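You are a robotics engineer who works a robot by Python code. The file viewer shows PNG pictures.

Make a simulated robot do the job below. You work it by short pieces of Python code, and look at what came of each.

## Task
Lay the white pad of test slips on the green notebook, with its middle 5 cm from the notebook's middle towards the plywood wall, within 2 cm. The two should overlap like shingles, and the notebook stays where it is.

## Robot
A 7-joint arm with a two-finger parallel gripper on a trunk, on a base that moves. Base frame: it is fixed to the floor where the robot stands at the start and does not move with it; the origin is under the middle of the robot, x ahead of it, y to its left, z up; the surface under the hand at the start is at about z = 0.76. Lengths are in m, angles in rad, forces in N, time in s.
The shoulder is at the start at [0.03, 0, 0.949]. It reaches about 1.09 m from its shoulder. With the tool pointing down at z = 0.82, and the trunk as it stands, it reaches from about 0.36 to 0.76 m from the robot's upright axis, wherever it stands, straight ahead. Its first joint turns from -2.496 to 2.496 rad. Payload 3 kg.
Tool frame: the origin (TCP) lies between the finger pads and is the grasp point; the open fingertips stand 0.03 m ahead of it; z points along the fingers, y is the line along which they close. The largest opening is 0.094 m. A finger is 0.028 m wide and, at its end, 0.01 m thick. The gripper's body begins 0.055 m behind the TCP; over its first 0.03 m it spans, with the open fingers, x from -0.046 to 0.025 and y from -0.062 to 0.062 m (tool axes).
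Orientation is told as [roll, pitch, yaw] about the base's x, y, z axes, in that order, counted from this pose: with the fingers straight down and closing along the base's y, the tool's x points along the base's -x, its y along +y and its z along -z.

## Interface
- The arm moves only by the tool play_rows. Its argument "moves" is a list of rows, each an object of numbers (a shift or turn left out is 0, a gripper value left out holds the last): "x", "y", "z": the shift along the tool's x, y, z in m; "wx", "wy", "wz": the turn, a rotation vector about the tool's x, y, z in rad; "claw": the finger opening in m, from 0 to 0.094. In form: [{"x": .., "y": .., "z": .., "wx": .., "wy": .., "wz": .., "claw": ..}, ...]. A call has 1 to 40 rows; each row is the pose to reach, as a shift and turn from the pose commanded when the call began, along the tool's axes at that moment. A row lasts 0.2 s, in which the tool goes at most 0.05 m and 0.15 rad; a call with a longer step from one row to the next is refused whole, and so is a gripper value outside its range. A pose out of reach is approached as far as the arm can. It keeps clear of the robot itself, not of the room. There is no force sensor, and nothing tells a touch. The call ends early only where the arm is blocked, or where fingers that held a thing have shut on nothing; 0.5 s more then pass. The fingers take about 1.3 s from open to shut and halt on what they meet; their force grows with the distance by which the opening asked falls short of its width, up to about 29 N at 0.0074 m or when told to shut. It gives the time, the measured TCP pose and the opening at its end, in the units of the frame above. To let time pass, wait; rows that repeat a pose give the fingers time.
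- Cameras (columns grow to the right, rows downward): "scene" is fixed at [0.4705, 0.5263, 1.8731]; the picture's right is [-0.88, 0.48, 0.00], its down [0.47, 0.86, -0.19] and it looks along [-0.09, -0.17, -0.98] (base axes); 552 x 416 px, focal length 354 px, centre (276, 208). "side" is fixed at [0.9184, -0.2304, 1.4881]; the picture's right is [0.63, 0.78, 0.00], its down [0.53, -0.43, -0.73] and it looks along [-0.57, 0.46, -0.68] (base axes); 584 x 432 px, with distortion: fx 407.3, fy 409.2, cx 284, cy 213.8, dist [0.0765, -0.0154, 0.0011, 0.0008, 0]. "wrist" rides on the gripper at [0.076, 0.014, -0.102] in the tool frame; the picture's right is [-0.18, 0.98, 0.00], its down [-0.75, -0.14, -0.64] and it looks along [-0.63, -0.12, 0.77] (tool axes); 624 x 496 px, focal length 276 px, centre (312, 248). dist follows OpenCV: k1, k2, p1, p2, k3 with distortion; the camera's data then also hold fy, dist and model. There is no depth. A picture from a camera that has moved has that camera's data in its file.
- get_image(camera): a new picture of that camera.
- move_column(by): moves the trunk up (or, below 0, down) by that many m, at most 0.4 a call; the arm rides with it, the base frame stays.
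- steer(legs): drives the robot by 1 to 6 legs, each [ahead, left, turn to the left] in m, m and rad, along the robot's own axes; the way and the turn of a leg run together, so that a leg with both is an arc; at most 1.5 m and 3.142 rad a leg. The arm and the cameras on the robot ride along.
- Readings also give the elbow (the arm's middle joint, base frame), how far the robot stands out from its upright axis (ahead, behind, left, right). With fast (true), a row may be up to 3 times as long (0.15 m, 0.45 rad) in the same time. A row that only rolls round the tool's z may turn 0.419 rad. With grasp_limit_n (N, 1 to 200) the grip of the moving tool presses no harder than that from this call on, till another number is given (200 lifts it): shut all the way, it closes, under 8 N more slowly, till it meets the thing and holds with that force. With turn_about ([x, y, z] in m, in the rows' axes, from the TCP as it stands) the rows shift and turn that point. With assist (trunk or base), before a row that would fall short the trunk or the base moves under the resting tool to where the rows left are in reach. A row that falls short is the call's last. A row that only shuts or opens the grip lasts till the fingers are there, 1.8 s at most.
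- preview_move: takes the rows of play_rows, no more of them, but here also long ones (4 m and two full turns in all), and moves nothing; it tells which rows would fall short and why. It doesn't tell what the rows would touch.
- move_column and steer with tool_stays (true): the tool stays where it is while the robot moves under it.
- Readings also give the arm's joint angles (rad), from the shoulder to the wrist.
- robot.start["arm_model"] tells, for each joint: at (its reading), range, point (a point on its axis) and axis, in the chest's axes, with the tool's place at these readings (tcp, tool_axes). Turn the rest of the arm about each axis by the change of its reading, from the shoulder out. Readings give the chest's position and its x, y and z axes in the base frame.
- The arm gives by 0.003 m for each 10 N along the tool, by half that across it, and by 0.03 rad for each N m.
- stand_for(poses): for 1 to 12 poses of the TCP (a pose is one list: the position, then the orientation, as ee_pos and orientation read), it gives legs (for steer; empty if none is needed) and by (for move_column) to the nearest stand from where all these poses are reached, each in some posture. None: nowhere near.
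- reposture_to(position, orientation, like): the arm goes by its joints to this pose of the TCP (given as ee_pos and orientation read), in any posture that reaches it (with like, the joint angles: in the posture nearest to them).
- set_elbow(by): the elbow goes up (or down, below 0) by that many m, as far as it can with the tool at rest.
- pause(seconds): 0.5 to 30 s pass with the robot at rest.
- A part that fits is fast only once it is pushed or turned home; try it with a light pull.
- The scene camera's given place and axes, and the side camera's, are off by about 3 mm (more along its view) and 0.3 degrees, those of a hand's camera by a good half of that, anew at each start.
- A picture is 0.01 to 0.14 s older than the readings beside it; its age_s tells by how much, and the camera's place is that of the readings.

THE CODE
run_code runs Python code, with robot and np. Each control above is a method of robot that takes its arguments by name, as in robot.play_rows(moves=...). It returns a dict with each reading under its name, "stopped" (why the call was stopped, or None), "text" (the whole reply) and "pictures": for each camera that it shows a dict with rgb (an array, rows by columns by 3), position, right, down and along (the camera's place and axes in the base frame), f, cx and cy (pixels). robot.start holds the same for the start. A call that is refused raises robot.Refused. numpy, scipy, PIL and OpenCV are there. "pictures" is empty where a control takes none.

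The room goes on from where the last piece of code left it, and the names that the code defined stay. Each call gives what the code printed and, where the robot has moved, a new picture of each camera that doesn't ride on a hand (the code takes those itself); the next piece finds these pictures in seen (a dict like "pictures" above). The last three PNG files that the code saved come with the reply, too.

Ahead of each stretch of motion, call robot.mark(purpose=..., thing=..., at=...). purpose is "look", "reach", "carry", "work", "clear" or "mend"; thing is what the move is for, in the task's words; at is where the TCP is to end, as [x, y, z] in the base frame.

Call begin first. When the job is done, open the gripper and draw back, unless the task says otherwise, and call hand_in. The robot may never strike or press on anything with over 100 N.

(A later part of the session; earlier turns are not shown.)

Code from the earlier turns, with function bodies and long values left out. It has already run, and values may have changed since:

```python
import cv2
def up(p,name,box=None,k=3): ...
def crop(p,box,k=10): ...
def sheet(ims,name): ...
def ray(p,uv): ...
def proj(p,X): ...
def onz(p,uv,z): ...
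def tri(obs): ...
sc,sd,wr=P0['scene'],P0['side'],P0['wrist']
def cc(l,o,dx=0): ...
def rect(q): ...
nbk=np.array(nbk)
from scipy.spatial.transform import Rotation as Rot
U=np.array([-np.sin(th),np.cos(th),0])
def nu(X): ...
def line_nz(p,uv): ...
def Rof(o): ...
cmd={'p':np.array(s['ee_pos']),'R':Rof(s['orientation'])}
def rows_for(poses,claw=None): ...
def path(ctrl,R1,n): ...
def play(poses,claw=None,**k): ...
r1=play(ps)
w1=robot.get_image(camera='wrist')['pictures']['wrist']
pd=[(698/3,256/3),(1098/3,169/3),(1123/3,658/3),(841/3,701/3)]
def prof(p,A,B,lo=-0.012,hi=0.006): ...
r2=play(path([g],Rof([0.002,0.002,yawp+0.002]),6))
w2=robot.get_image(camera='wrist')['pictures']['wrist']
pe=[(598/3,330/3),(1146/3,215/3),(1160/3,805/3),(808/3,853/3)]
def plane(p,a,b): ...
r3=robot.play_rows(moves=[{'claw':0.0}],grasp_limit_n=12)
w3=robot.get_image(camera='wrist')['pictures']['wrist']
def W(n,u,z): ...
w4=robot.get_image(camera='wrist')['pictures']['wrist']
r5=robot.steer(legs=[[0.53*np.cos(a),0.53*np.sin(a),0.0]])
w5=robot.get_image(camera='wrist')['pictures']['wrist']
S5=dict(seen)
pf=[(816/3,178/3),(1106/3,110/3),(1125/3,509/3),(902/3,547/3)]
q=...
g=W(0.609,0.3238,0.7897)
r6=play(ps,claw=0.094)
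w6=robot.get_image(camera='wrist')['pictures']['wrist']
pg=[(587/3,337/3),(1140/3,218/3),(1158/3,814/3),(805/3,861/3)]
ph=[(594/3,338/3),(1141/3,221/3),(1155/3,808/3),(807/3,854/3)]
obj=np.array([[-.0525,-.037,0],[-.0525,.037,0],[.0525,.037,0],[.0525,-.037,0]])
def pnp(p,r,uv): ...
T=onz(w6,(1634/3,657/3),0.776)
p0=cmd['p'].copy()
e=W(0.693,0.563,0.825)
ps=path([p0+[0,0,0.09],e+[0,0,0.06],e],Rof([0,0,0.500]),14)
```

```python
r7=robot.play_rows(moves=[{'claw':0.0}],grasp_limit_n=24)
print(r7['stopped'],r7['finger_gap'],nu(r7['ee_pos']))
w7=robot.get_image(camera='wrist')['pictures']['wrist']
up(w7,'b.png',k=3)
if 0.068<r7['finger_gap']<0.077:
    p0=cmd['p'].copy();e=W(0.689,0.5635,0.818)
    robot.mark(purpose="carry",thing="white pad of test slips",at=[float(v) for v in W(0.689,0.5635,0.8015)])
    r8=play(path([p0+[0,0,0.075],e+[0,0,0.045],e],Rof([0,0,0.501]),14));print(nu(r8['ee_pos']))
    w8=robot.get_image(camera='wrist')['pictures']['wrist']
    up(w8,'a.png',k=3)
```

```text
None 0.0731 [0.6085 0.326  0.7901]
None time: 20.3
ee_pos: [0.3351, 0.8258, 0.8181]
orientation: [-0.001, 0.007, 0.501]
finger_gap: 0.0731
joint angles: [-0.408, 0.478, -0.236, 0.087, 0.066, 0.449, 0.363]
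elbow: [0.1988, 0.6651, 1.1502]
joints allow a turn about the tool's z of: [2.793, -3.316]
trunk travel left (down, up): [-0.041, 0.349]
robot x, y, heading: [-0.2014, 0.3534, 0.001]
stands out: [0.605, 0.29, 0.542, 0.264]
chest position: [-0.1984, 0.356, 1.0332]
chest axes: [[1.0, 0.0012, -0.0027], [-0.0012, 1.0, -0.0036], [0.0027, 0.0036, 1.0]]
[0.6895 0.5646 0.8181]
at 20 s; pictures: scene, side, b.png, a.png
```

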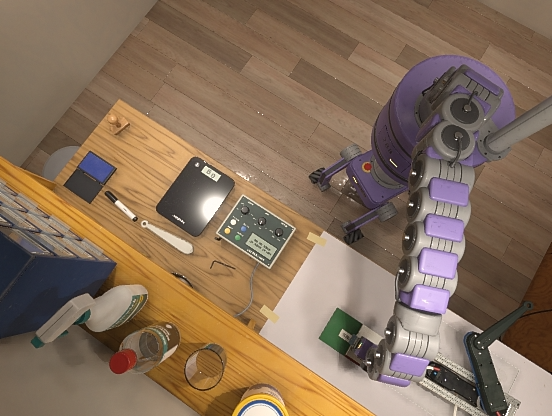

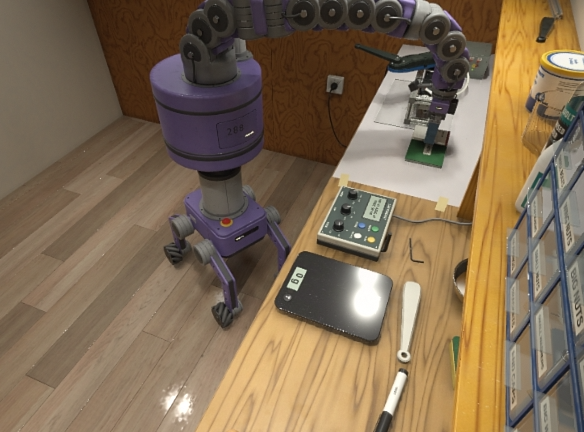

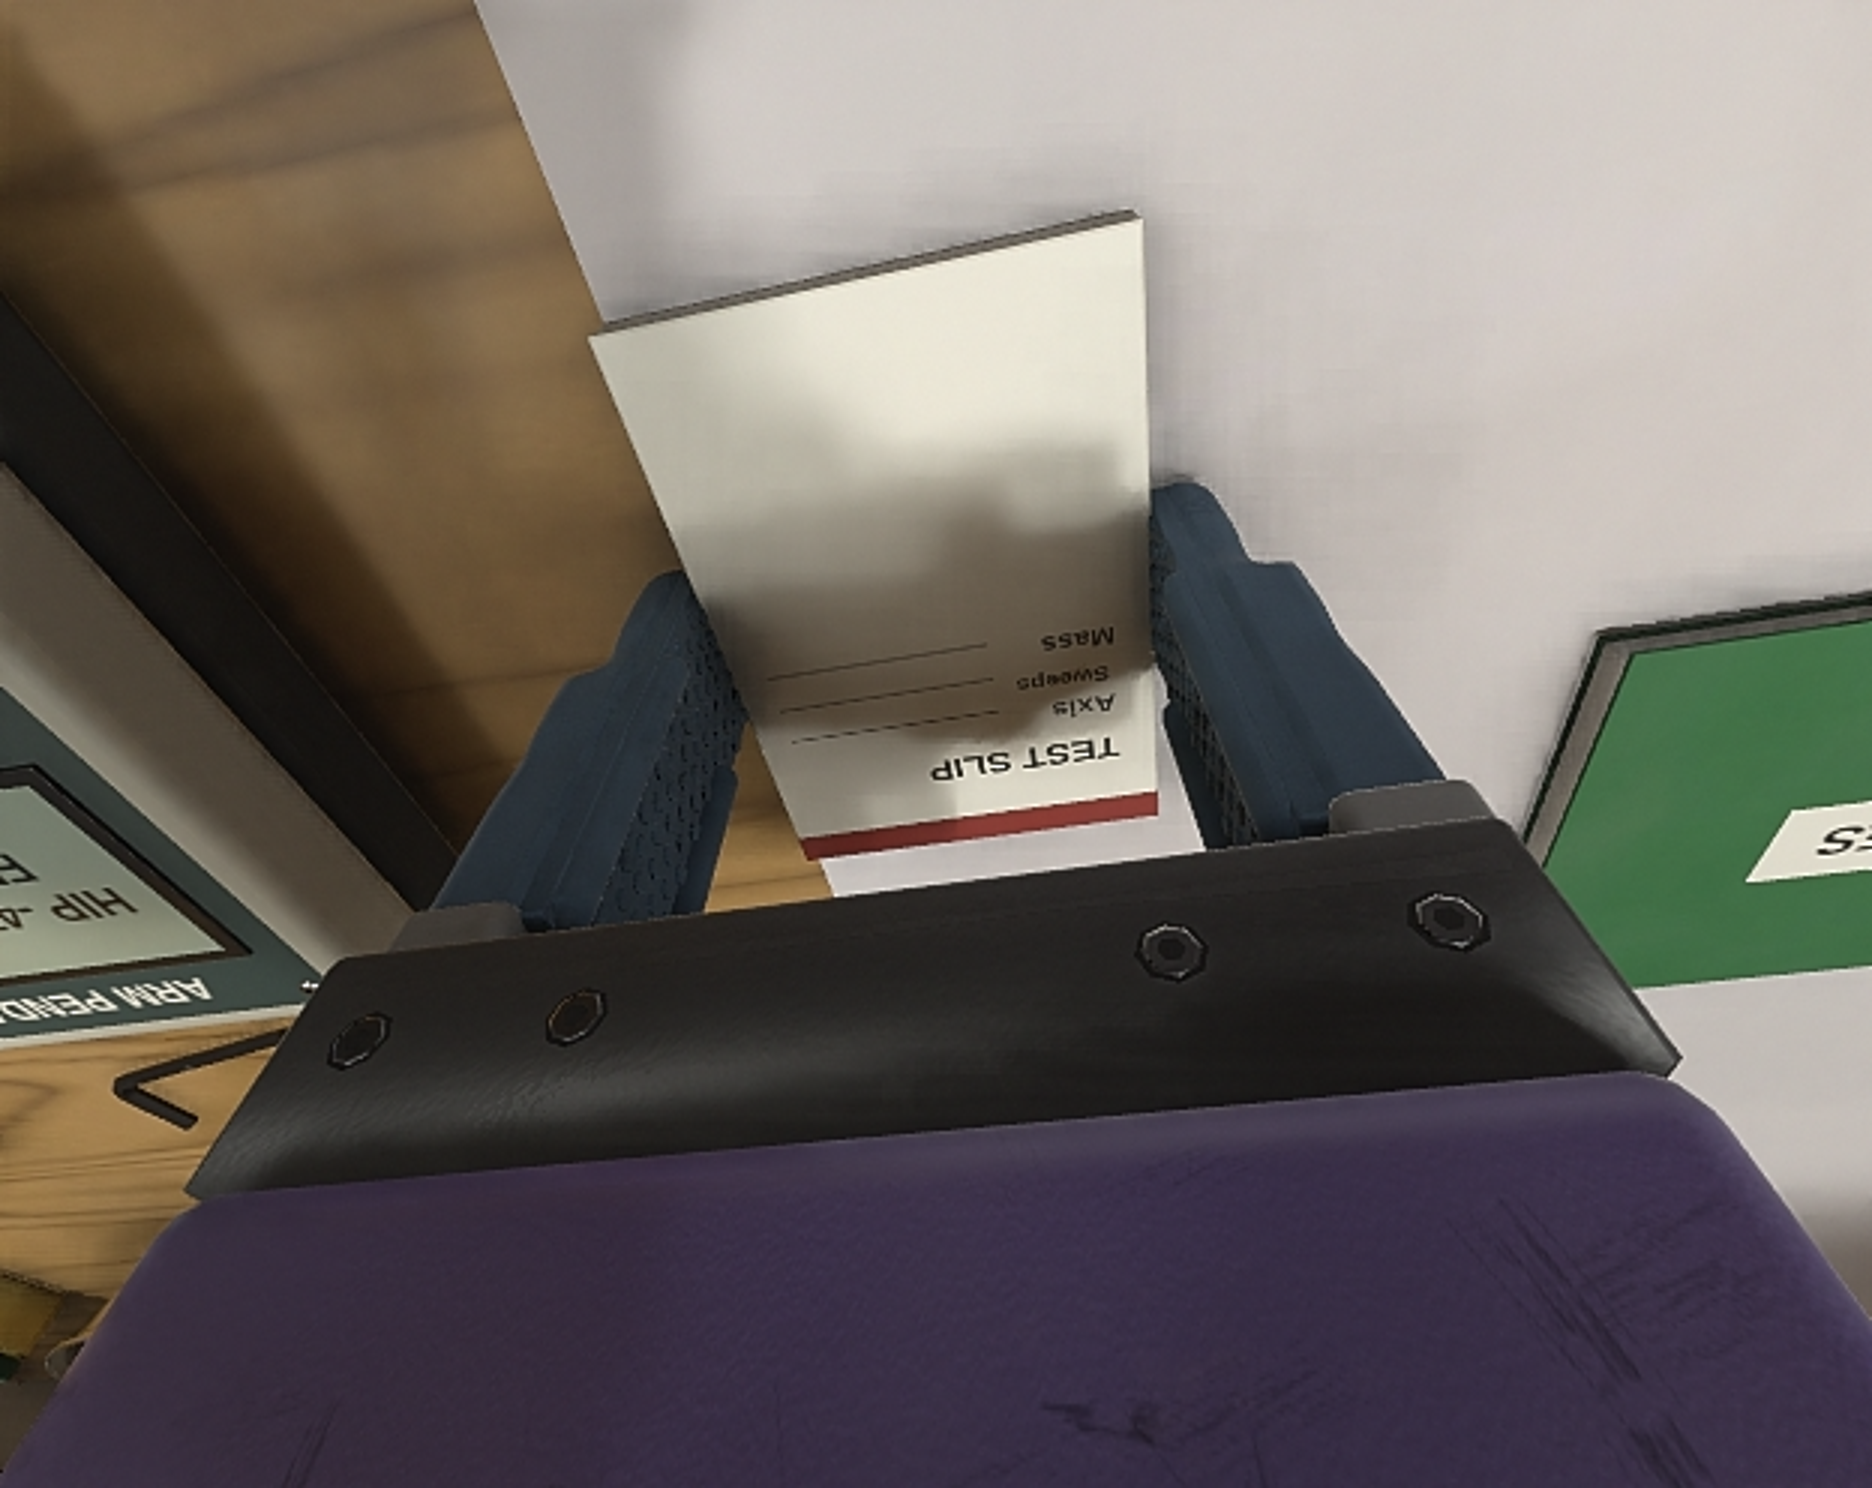

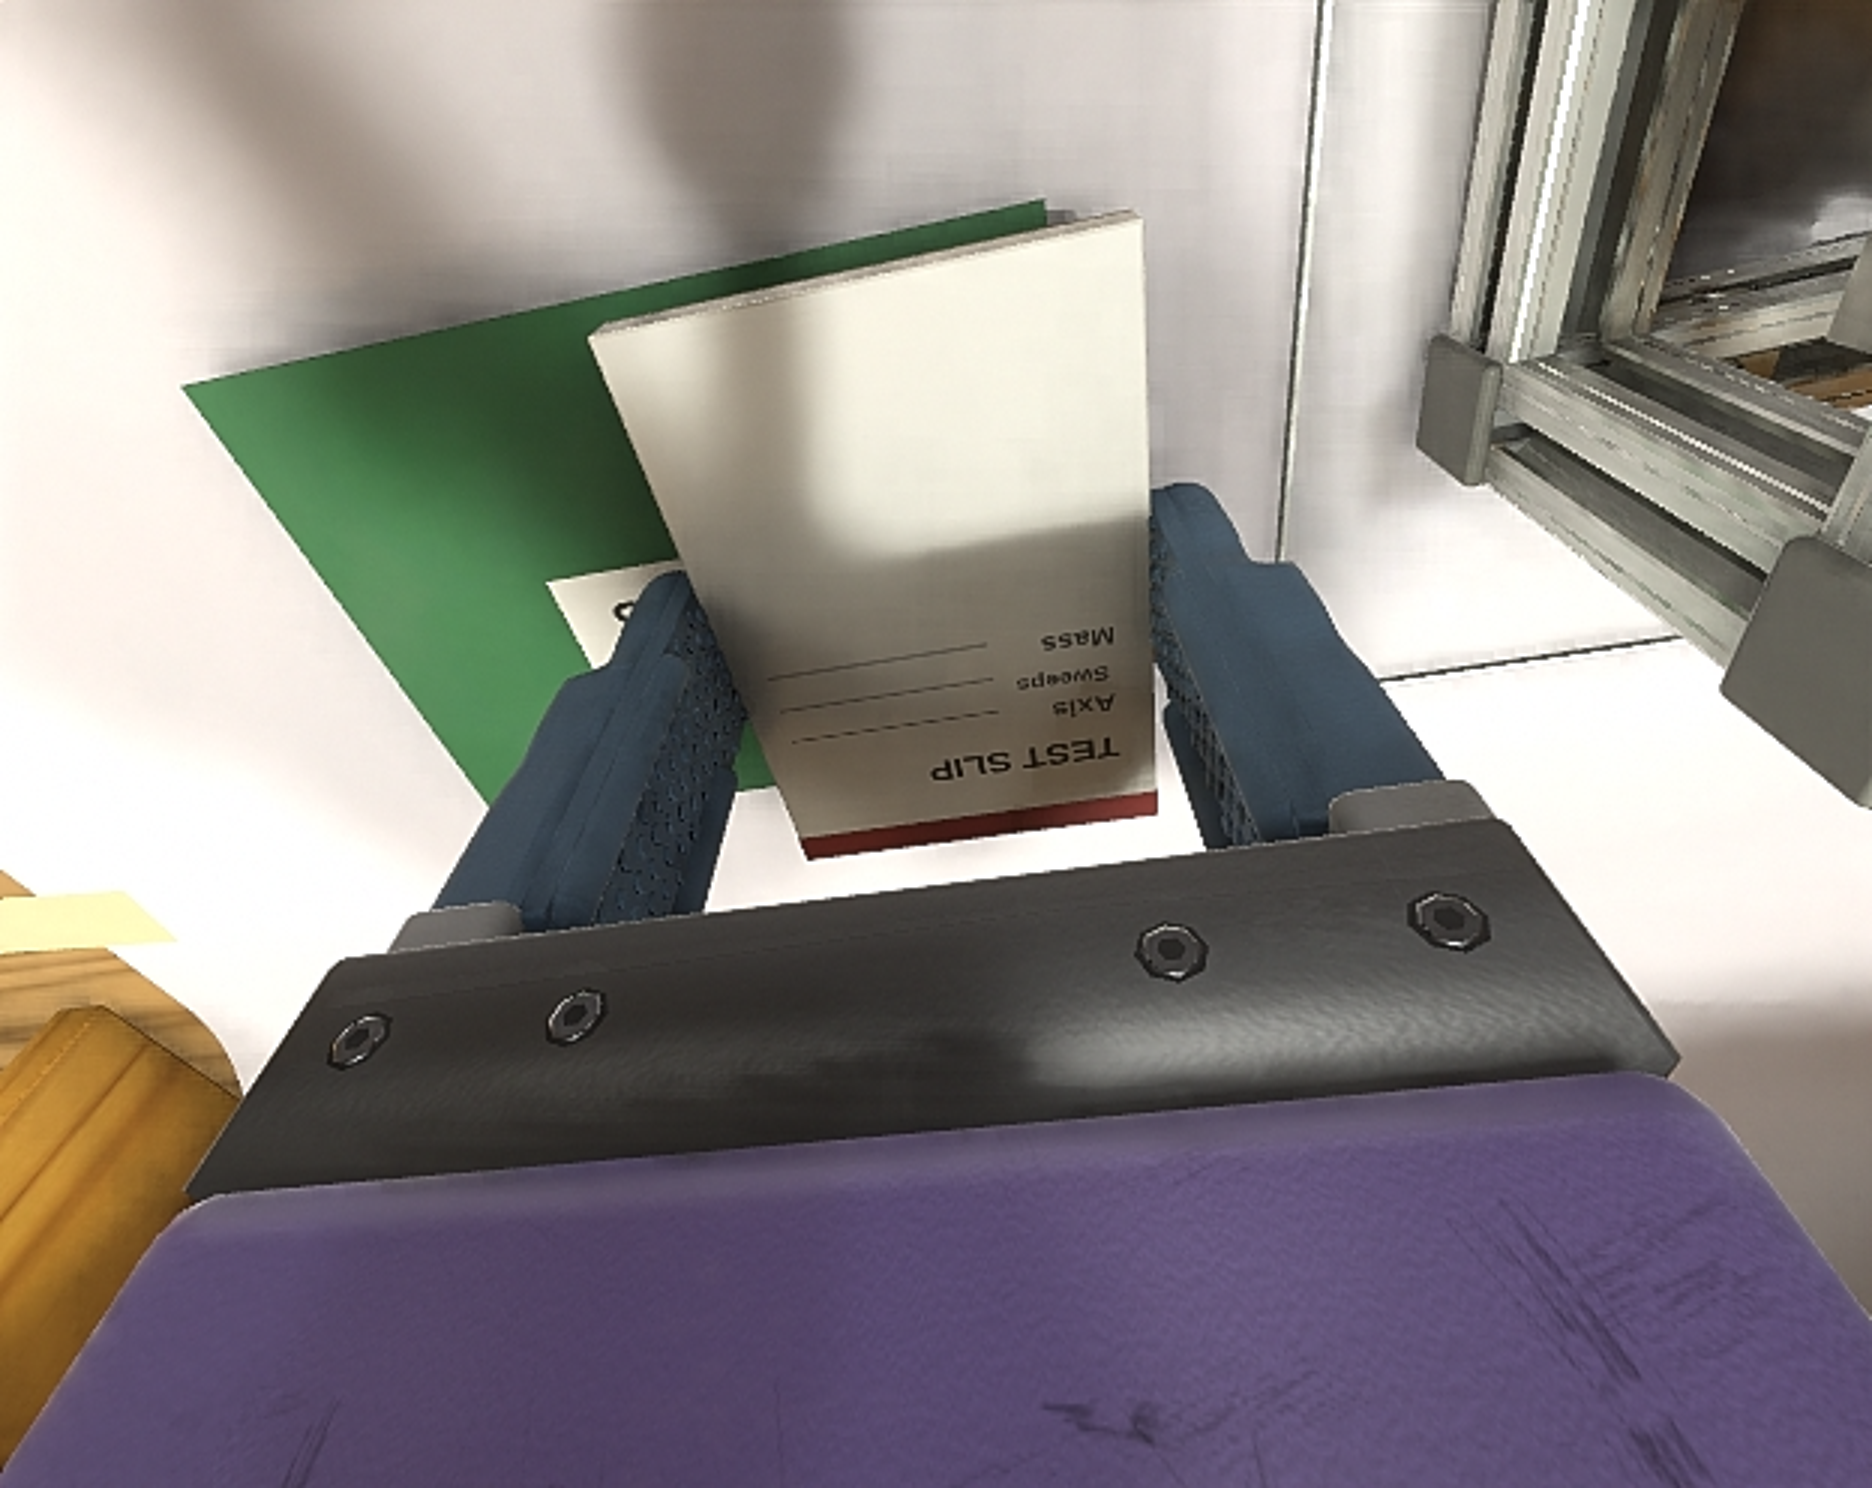

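```python
pi_=[(589/3,338/3),(1142/3,219/3),(1158/3,814/3),(807/3,861/3)]
Xp=pnp(w8,r8,pi_)
c=tri([(w5,(1400/3,384/3)),(w6,(1634/3,657/3)),(w8,(183/3,386/3))]);print(nu(c[0]),c[1])
c2=tri([(w5,(1521/3,505/3)),(w6,(1797/3,813/3)),(w8,(546/3,582/3))]);print(nu(c2[0]),c2[1])
for z in(0.775,0.777,0.779):
    q=[nu(onz(w8,np.array(u)/3,z)) for u in[(183,386),(1046,199),(755,789),(487,803)]];print(z,q)
    mid=np.array([((q[0][0]+q[1][0])/2+q[2][0])/2,(q[0][1]+q[1][1])/2]);print(' offset',nu(Xp)[:2]-mid,'len',q[1][1]-q[0][1])
A=onz(w8,pi_[0],Xp[2])
for t in(0.006,0.007,0.008,0.009):print(t,proj(w8,A-[0,0,t])*3)
print('rig',nu(onz(w8,(1418/3,442/3),0.768)),nu(onz(w8,(1722/3,690/3),0.768)))
sheet([crop(w7,(188,100,218,122),25),crop(w7,(522,200,556,226),25)],'a.png')
```

```text
[0.6859 0.5629 0.7995] in tool [ 0.0035 -0.0017  0.0186] [-0.0073 -0.0075  0.5001]
[0.632  0.4432 0.7735] [0.0008 0.0007 0.0002]
[0.6773 0.4869 0.7746] [0.0007 0.0006 0.0002]
0.775 [array([0.6319, 0.4449, 0.775 ]), array([0.6321, 0.5904, 0.775 ]), array([0.7378, 0.51  , 0.775 ]), array([0.7304, 0.4445, 0.775 ])]
 offset [0.001  0.0453] len 0.14550650433813844
0.777 [array([0.6316, 0.4467, 0.777 ]), array([0.6319, 0.5902, 0.777 ]), array([0.7361, 0.511 , 0.777 ]), array([0.7288, 0.4463, 0.777 ])]
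 offset [0.0019 0.0445] len 0.1435091604213486
0.779 [array([0.6314, 0.4485, 0.779 ]), array([0.6316, 0.59  , 0.779 ]), array([0.7344, 0.5119, 0.779 ]), array([0.7272, 0.4481, 0.779 ])]
 offset [0.0029 0.0437] len 0.1415118165045588
0.006 [602.8811 326.9586]
0.007 [605.0811 325.1871]
0.008 [607.2525 323.4386]
0.009 [609.3958 321.7128]
rig [0.683  0.6543 0.768 ] [0.7544 0.7319 0.768 ]
at 20 s; pictures: a.png
```

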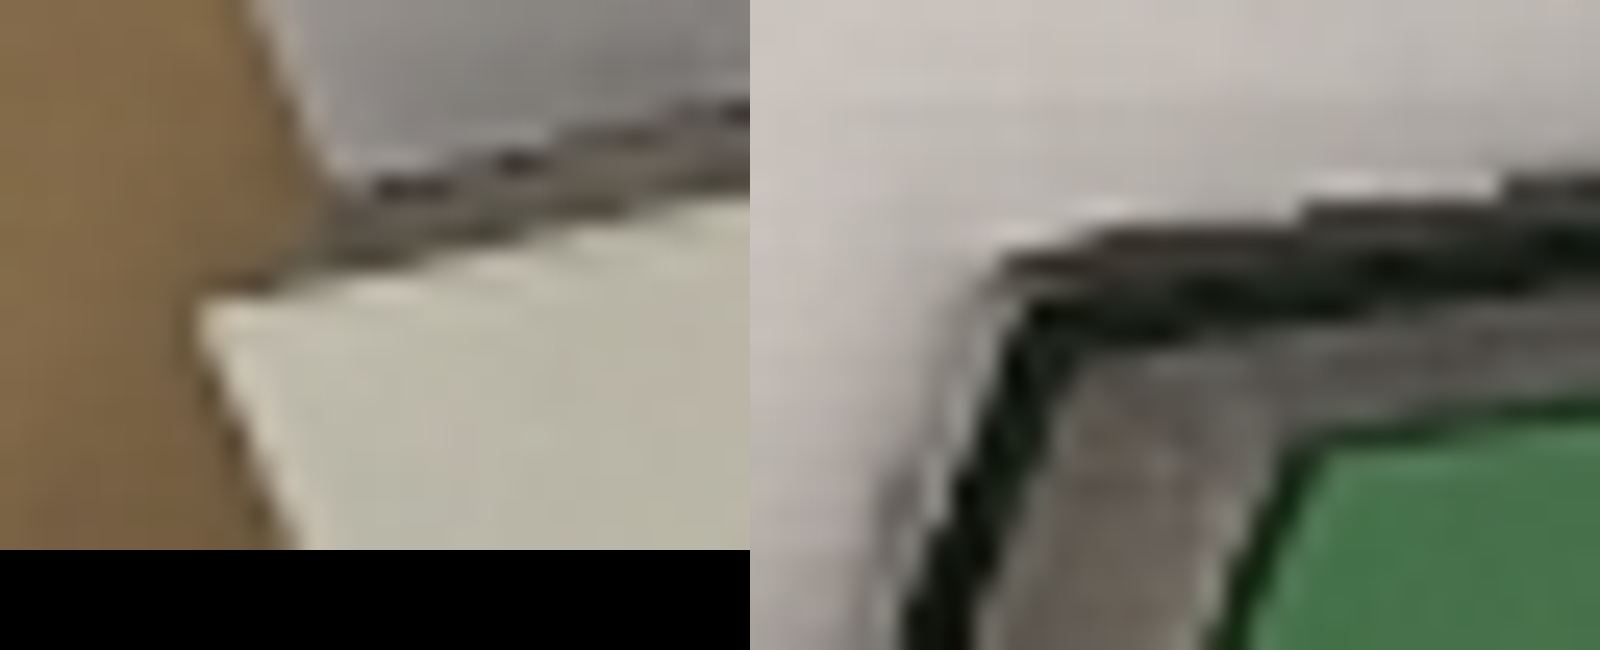

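```python
p0=cmd['p'].copy();e=p0+0.004*U+np.array([0,0,-0.0183])
r9=play(path([e+[0,0,0.008],e],Rof([0,-0.002,0.501]),5));print(nu(r9['ee_pos']))
w9=robot.get_image(camera='wrist')['pictures']['wrist']
up(w9,'a.png',k=3)
```

```text
None time: 21.6
ee_pos: [0.3323, 0.8301, 0.7996]
orientation: [-0.001, 0.007, 0.501]
finger_gap: 0.0731
joint angles: [-0.415, 0.492, -0.236, 0.082, 0.047, 0.442, 0.374]
elbow: [0.1988, 0.668, 1.1325]
joints allow a turn about the tool's z of: [2.793, -3.316]
trunk travel left (down, up): [-0.041, 0.349]
robot x, y, heading: [-0.2014, 0.3534, 0.001]
stands out: [0.603, 0.29, 0.546, 0.264]
chest position: [-0.1984, 0.356, 1.0332]
chest axes: [[1.0, 0.0012, -0.0027], [-0.0012, 1.0, -0.0036], [0.0027, 0.0036, 1.0]]
[0.6891 0.5697 0.7996]
at 22 s; pictures: scene, side, a.png
```

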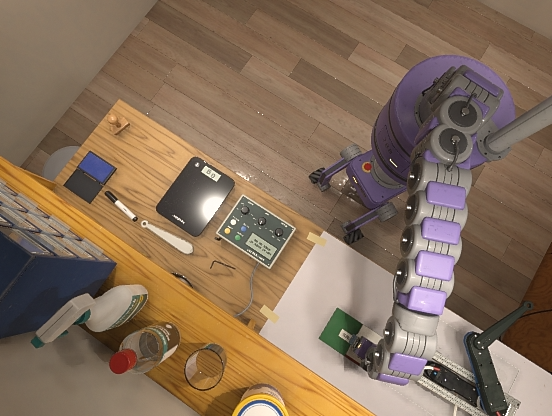

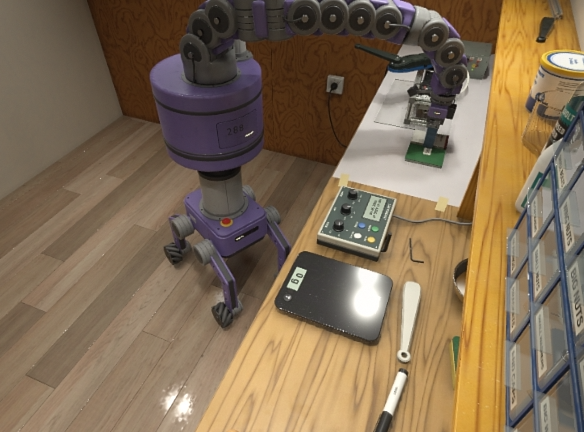

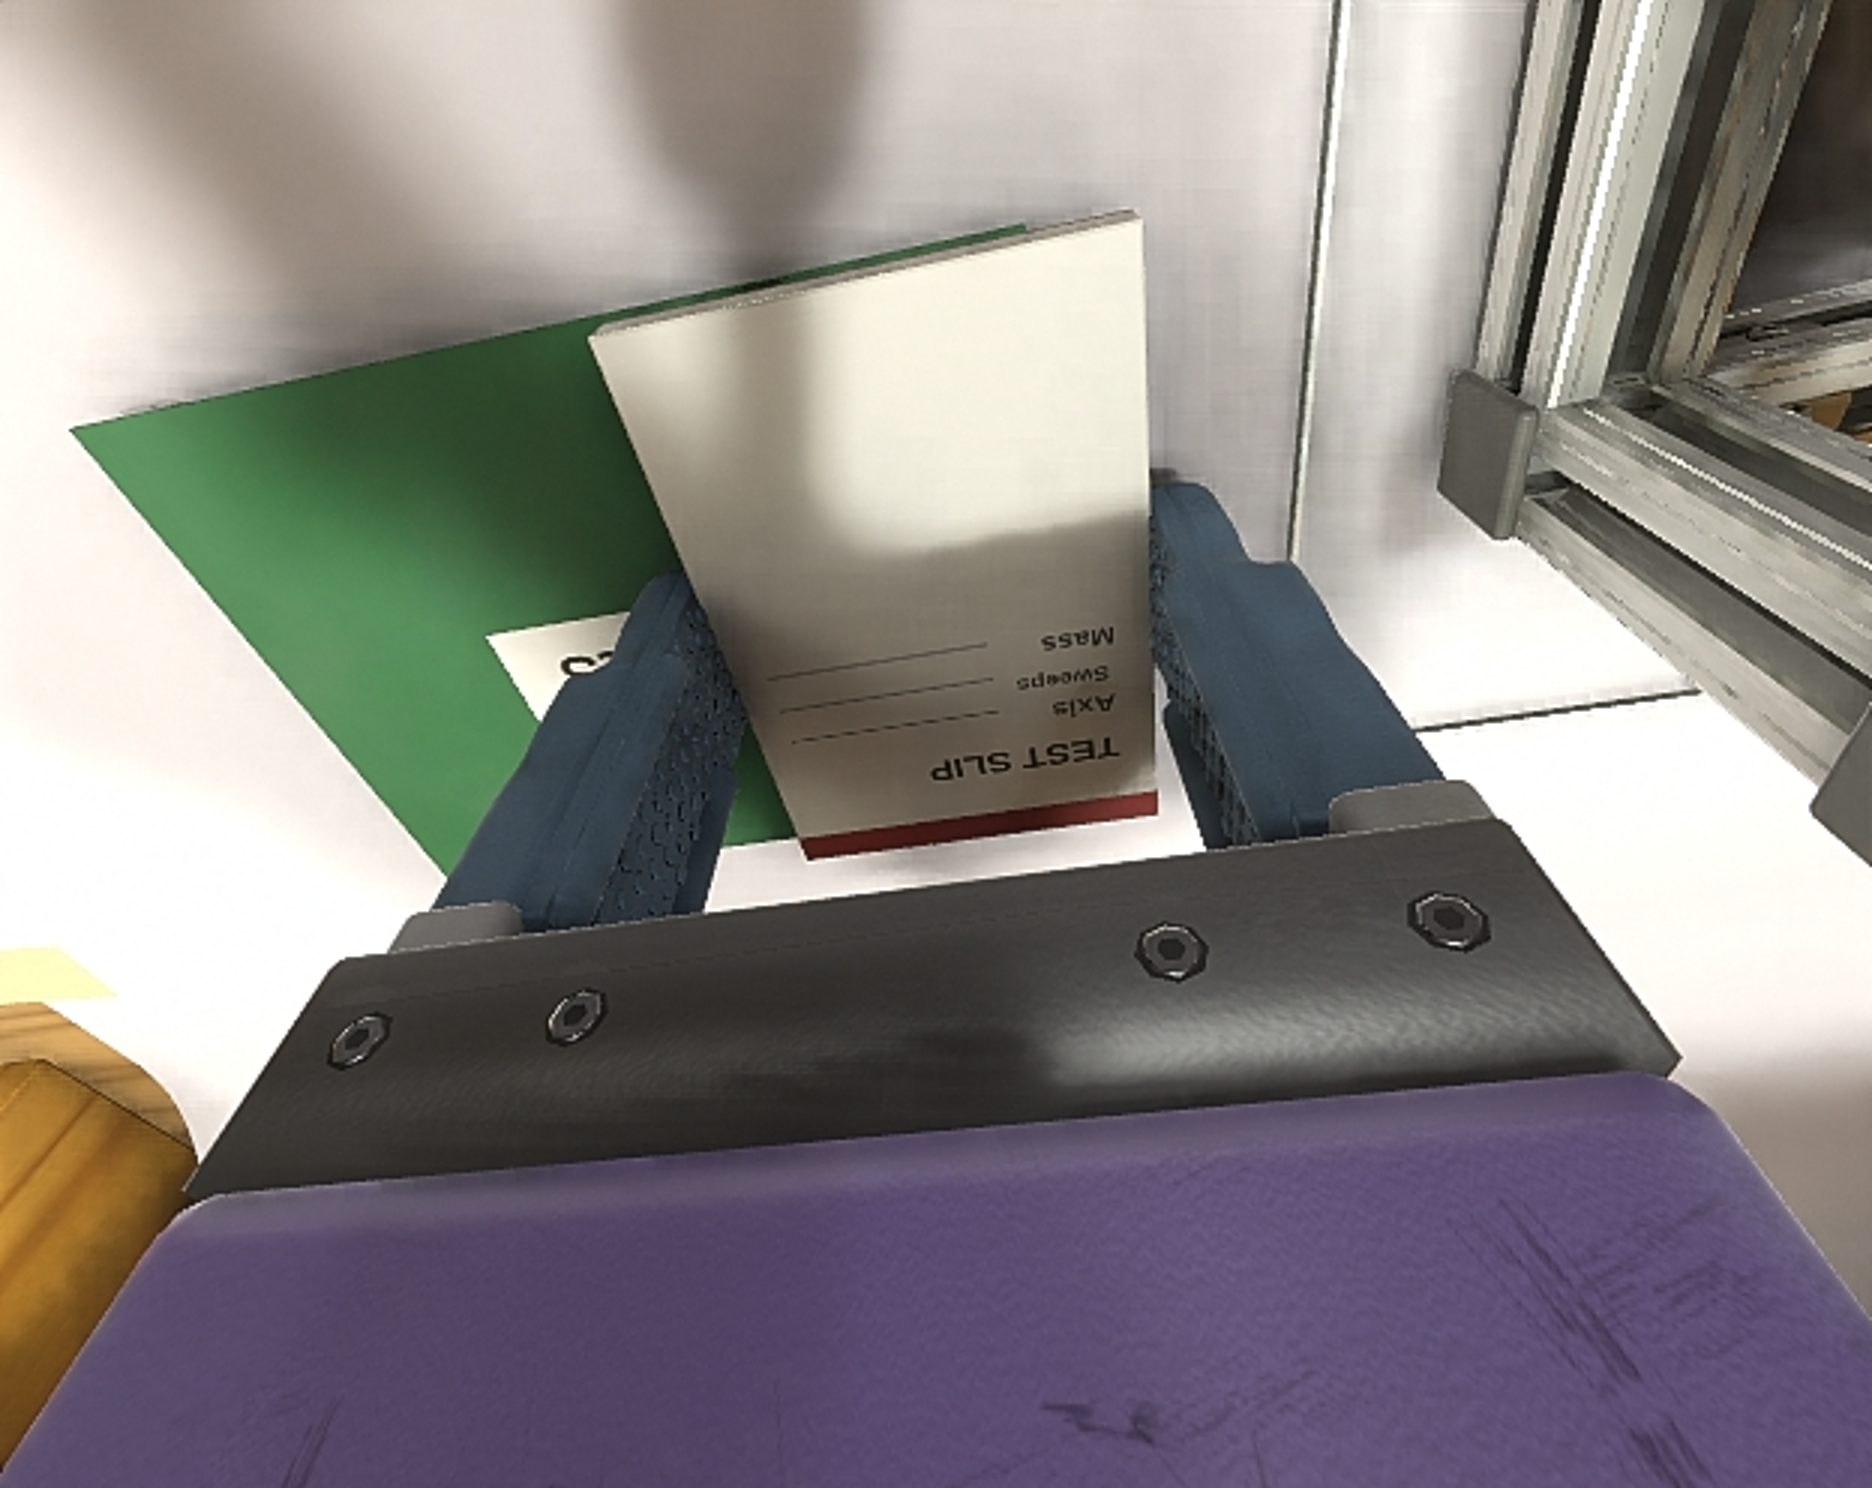

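```python
Xp=pnp(w9,r9,pi_)
zs=np.arange(0.765,0.785,0.0002)
L=[np.linalg.norm(onz(w9,(70/3,429/3),z)-onz(w9,(1026/3,224/3),z)) for z in zs]
zn=zs[np.argmin(abs(np.array(L)-0.148))];gap=Xp[2]-0.007-zn;print('cover',zn,'gap',gap)
if gap<0.003:
    e=W(0.59,0.52,0.94)
    robot.mark(purpose="clear",thing="white pad of test slips",at=[float(v) for v in e])
    r10=robot.play_rows(moves=[{'claw':0.094}]);print(r10['stopped'],r10['finger_gap'])
    if r10['finger_gap']>0.088:
        p0=cmd['p'].copy()
        r11=play(path([p0+[0,0,0.06],p0+[0,0,0.12],e],cmd['R'],9))
        w11=robot.get_image(camera='wrist')['pictures']['wrist']
        up(w11,'a.png',k=3)
        F={c:robot.get_image(camera=c)['pictures'][c] for c in('scene','side')}
        sheet([crop(F['scene'],(310,300,390,375)),crop(F['side'],(395,125,460,175))],'b.png')
```

```text
[0.6858 0.5684 0.7819] in tool [ 0.0032 -0.0014  0.0177] [-0.0044 -0.0097  0.5014]
cover 0.7735999999999991 gap 0.0013449759390113947
None 0.0936
None time: 24.7
ee_pos: [0.2686, 0.7421, 0.9404]
orientation: [0.003, 0.0, 0.499]
finger_gap: 0.0936
joint angles: [-0.447, 0.272, -0.239, 0.298, 0.365, 0.367, 0.14]
elbow: [0.1169, 0.626, 1.311]
joints allow a turn about the tool's z of: [2.793, -3.142]
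trunk travel left (down, up): [-0.041, 0.349]
robot x, y, heading: [-0.2015, 0.3534, 0.001]
stands out: [0.537, 0.291, 0.455, 0.264]
chest position: [-0.1996, 0.3553, 1.0331]
chest axes: [[1.0, 0.0011, -0.0022], [-0.0011, 1.0, -0.0029], [0.0022, 0.0029, 1.0]]
at 25 s; pictures: scene, side, a.png, b.png
```

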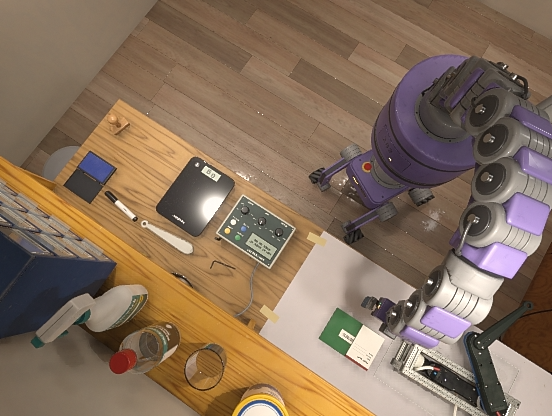

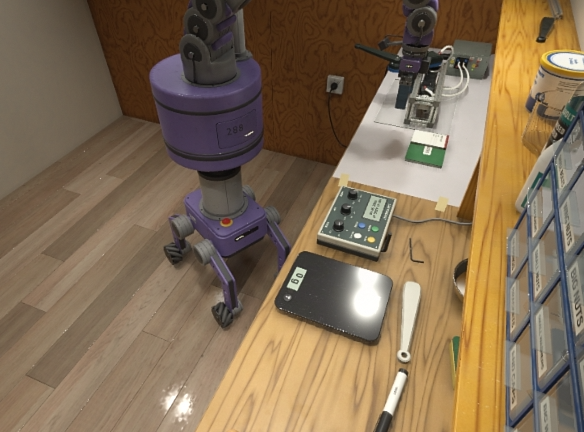

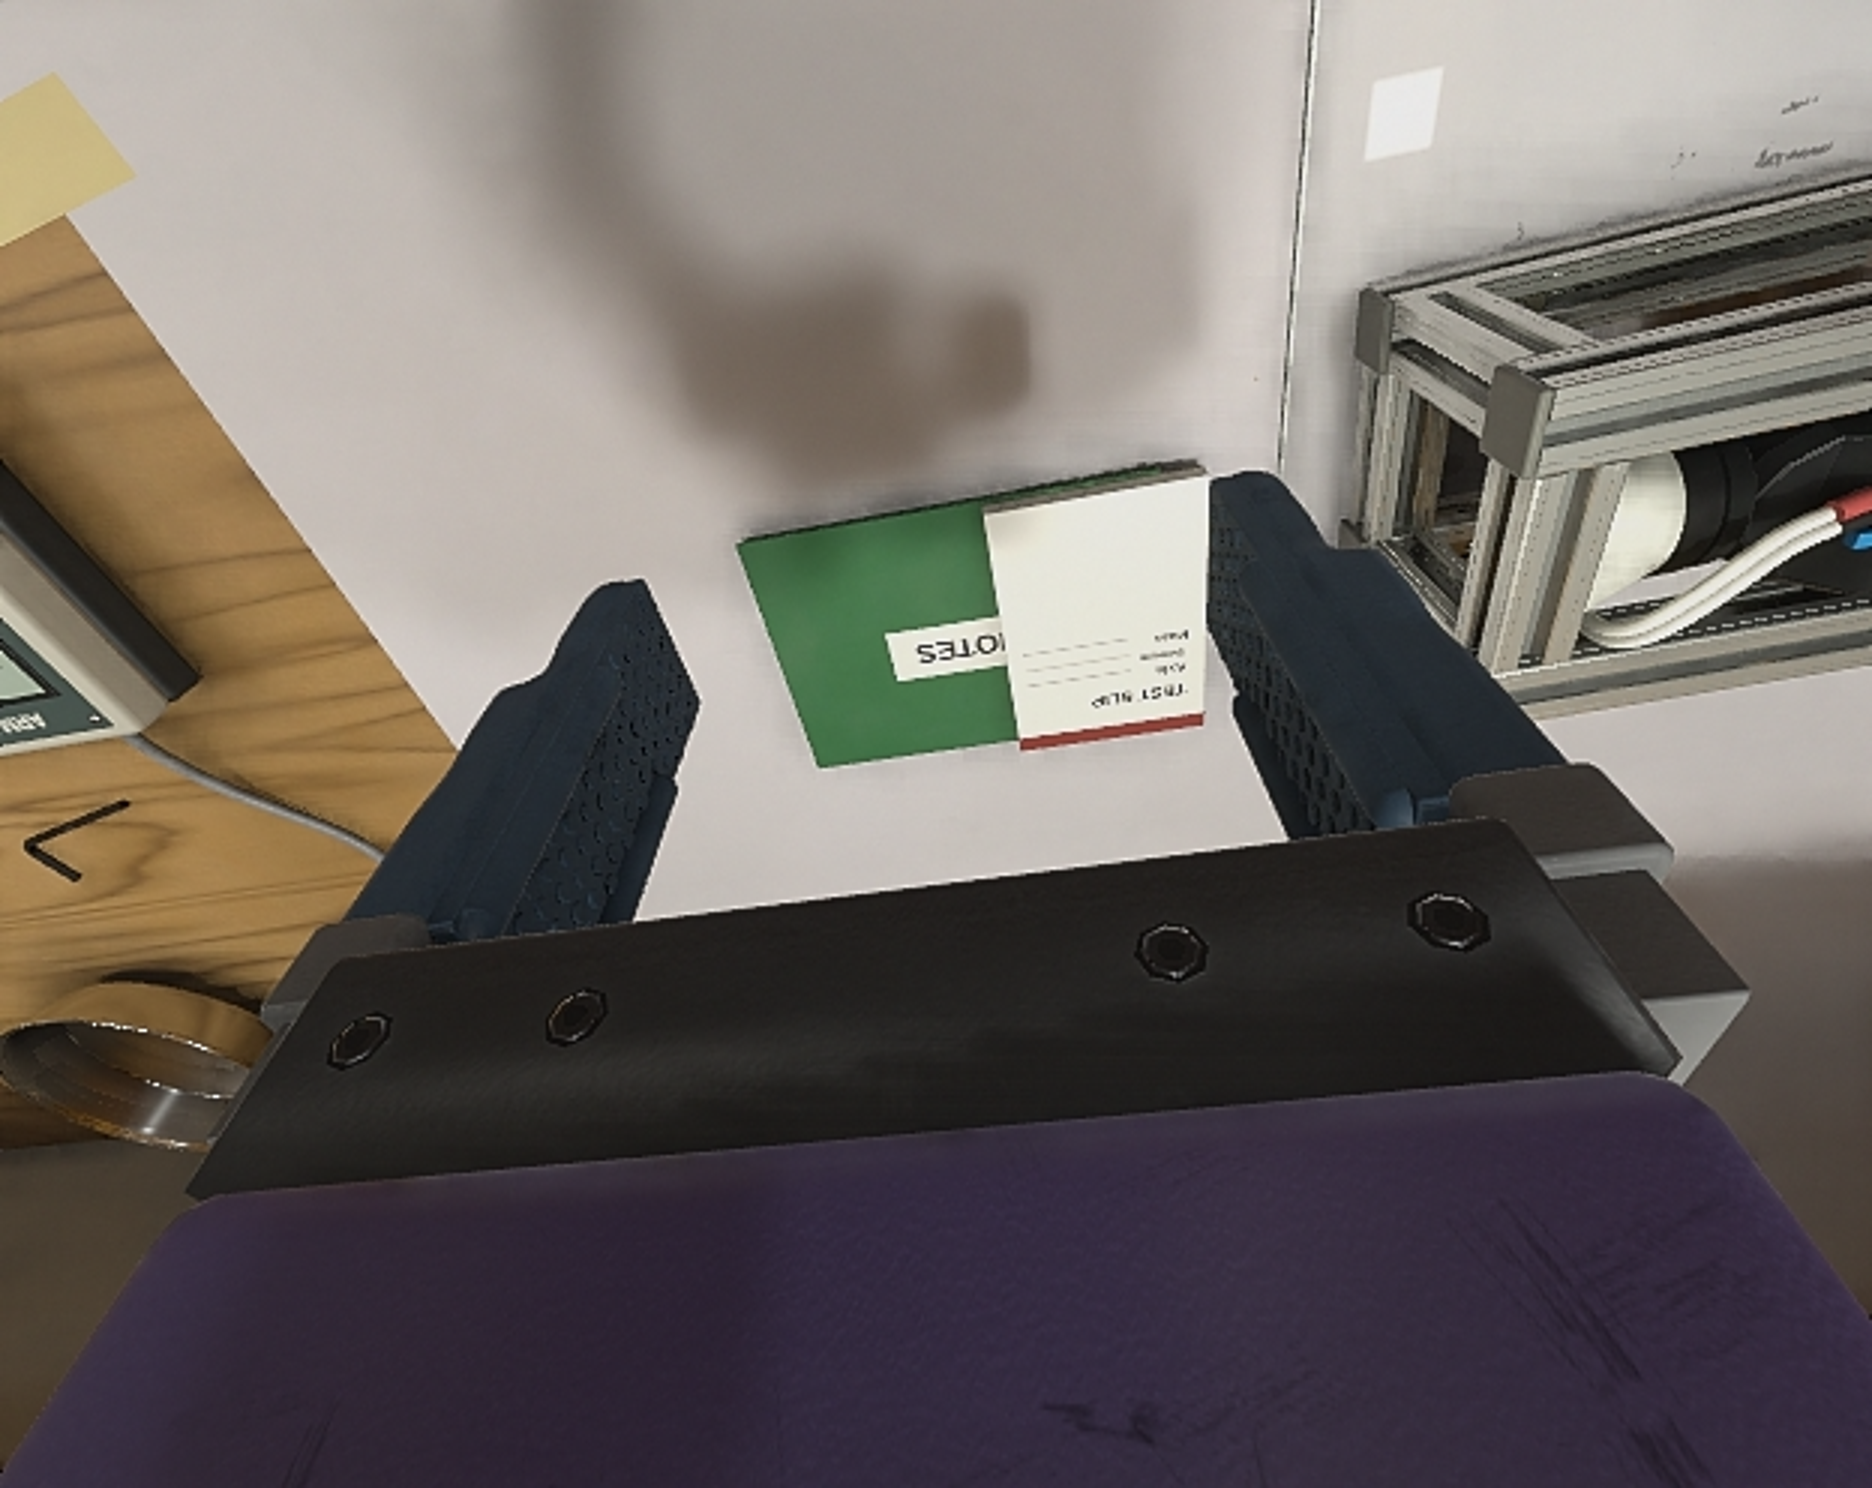

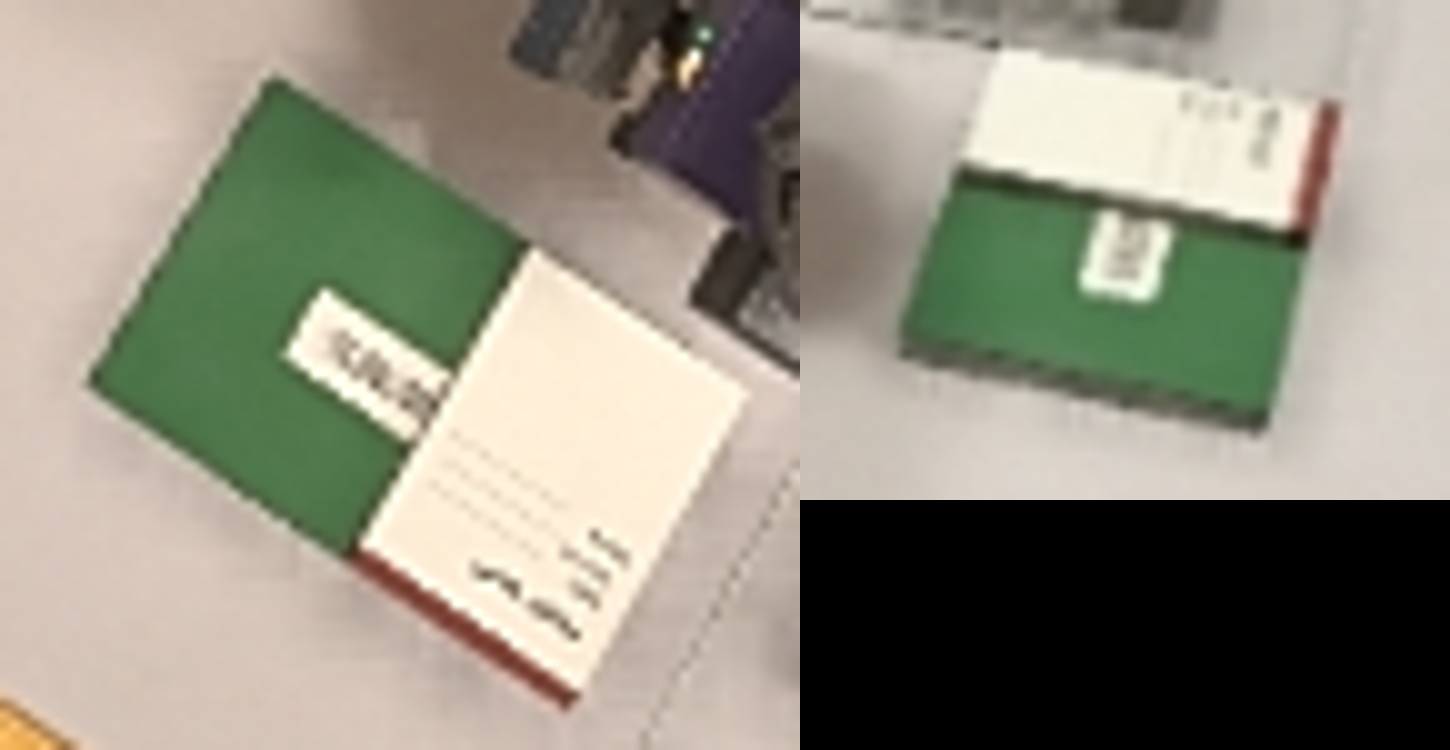

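```python
fa=cc([(533,243),(750,391),(570,713),(348,562)],(310,300))
fb=cc([(957,167),(1001,46),(1342,102),(1313,232)],(395,125),800)
q=np.array([tri([(F['scene'],a),(F['side'],b)])[0] for a,b in zip(fa,fb)]);rect(q)
print(q[:,2],'offset (across, towards wall, up)',nu(q.mean(0))-nu(nbk.mean(0)))
sheet([crop(sd,(320,30,500,180),5),crop(F['side'],(320,30,500,180),5)],'a.png')
sheet([crop(sc,(372,280,552,416),5),crop(F['scene'],(372,280,552,416),5)],'b.png')
```

```text
centre [0.3375 0.8283 0.7765] [(np.float64(0.0742), np.float64(117.9)), (np.float64(0.1049), np.float64(28.0)), (np.float64(0.0742), np.float64(-61.2)), (np.float64(0.1061), np.float64(-152.0))]
[0.7741 0.7756 0.7793 0.7768] offset (across, towards wall, up) [-0.      0.0519  0.0062]
at 25 s; pictures: a.png, b.png
```

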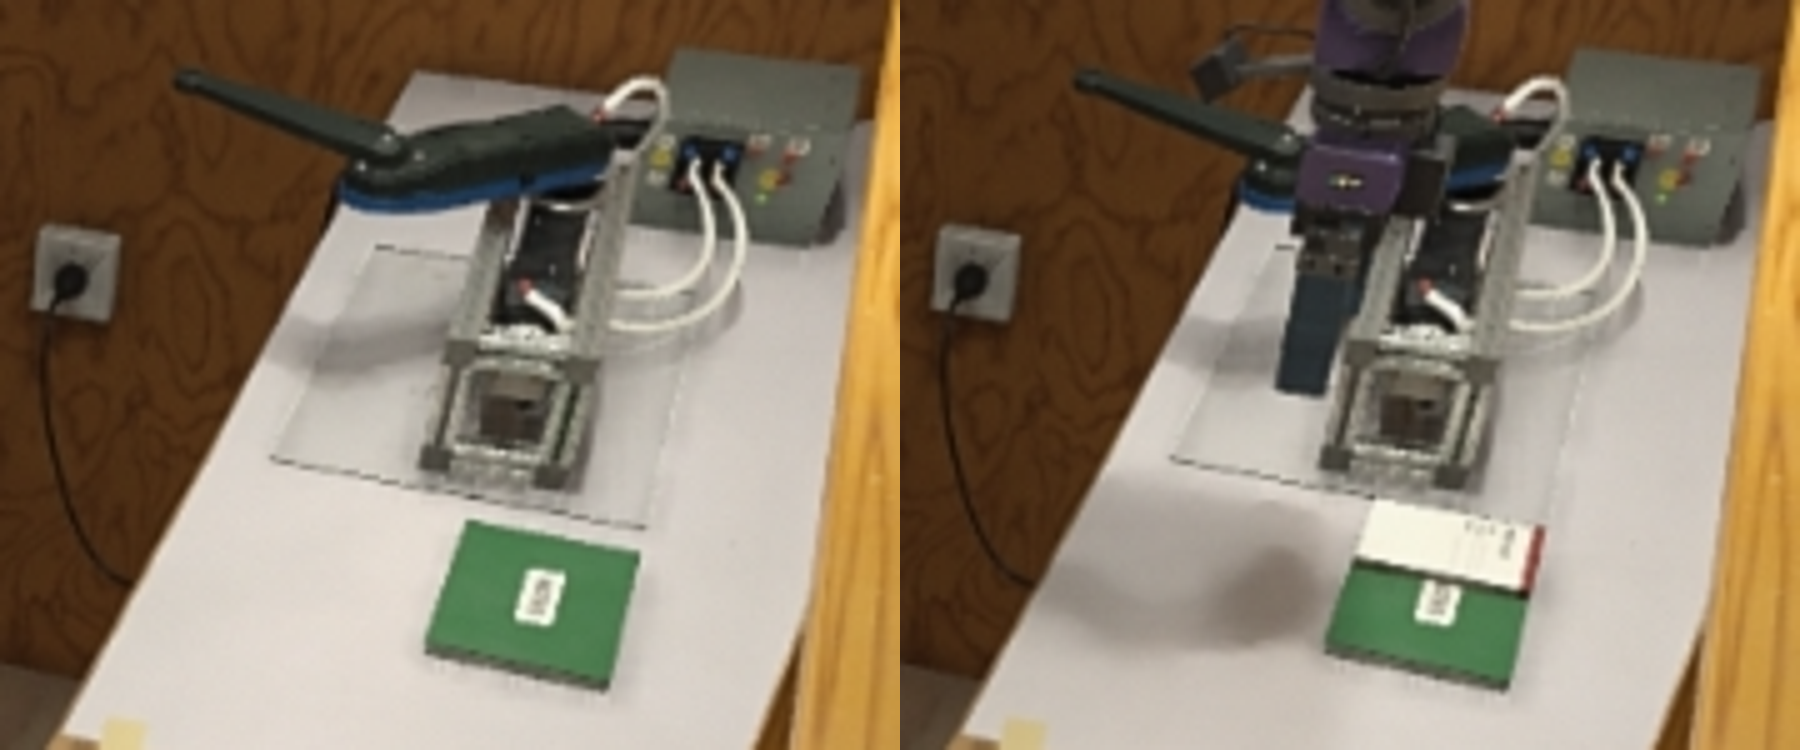

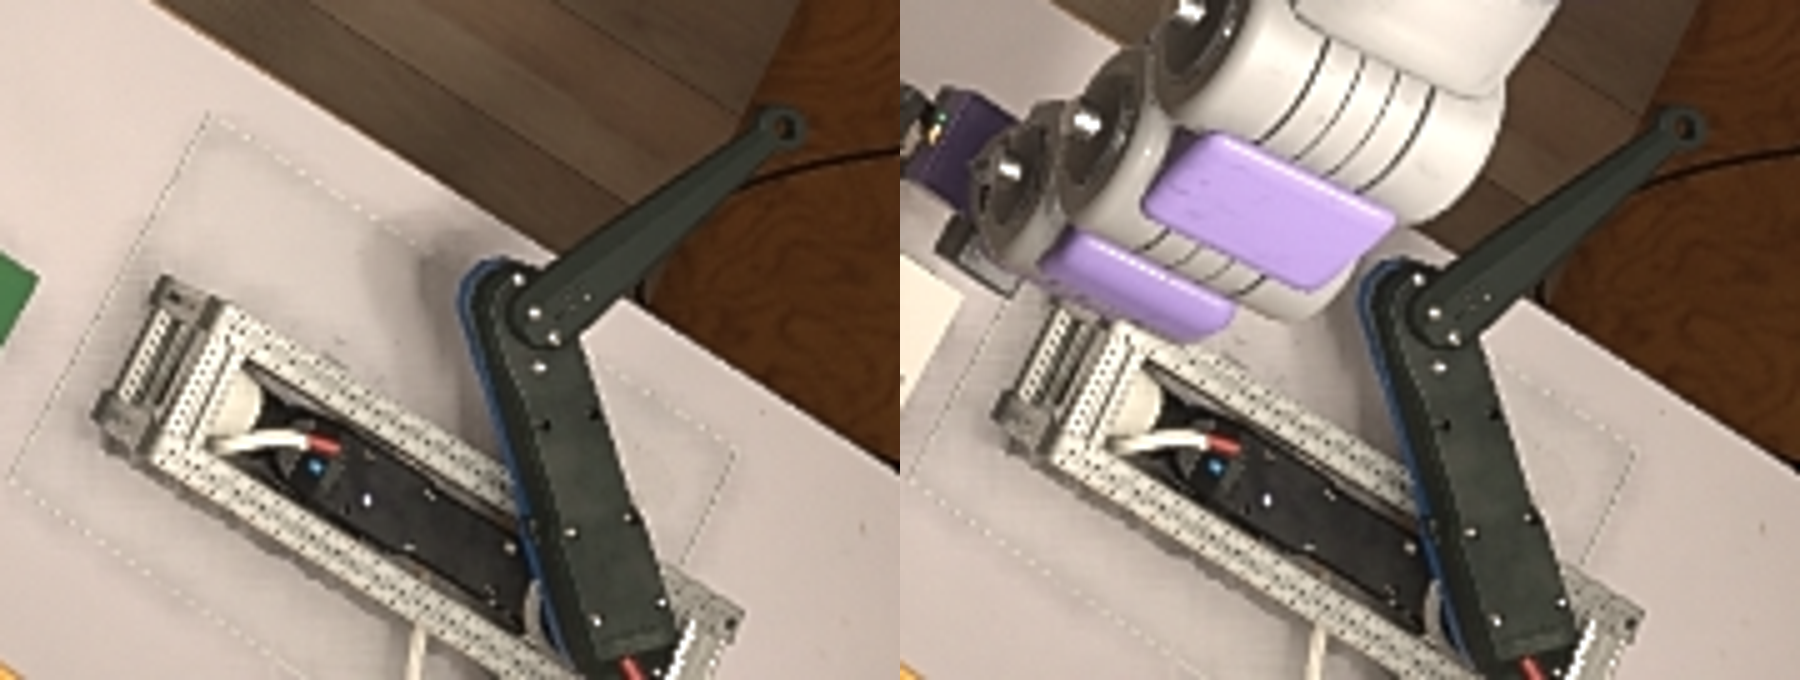

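Request:
hand_in()

```text
Handed in.
```

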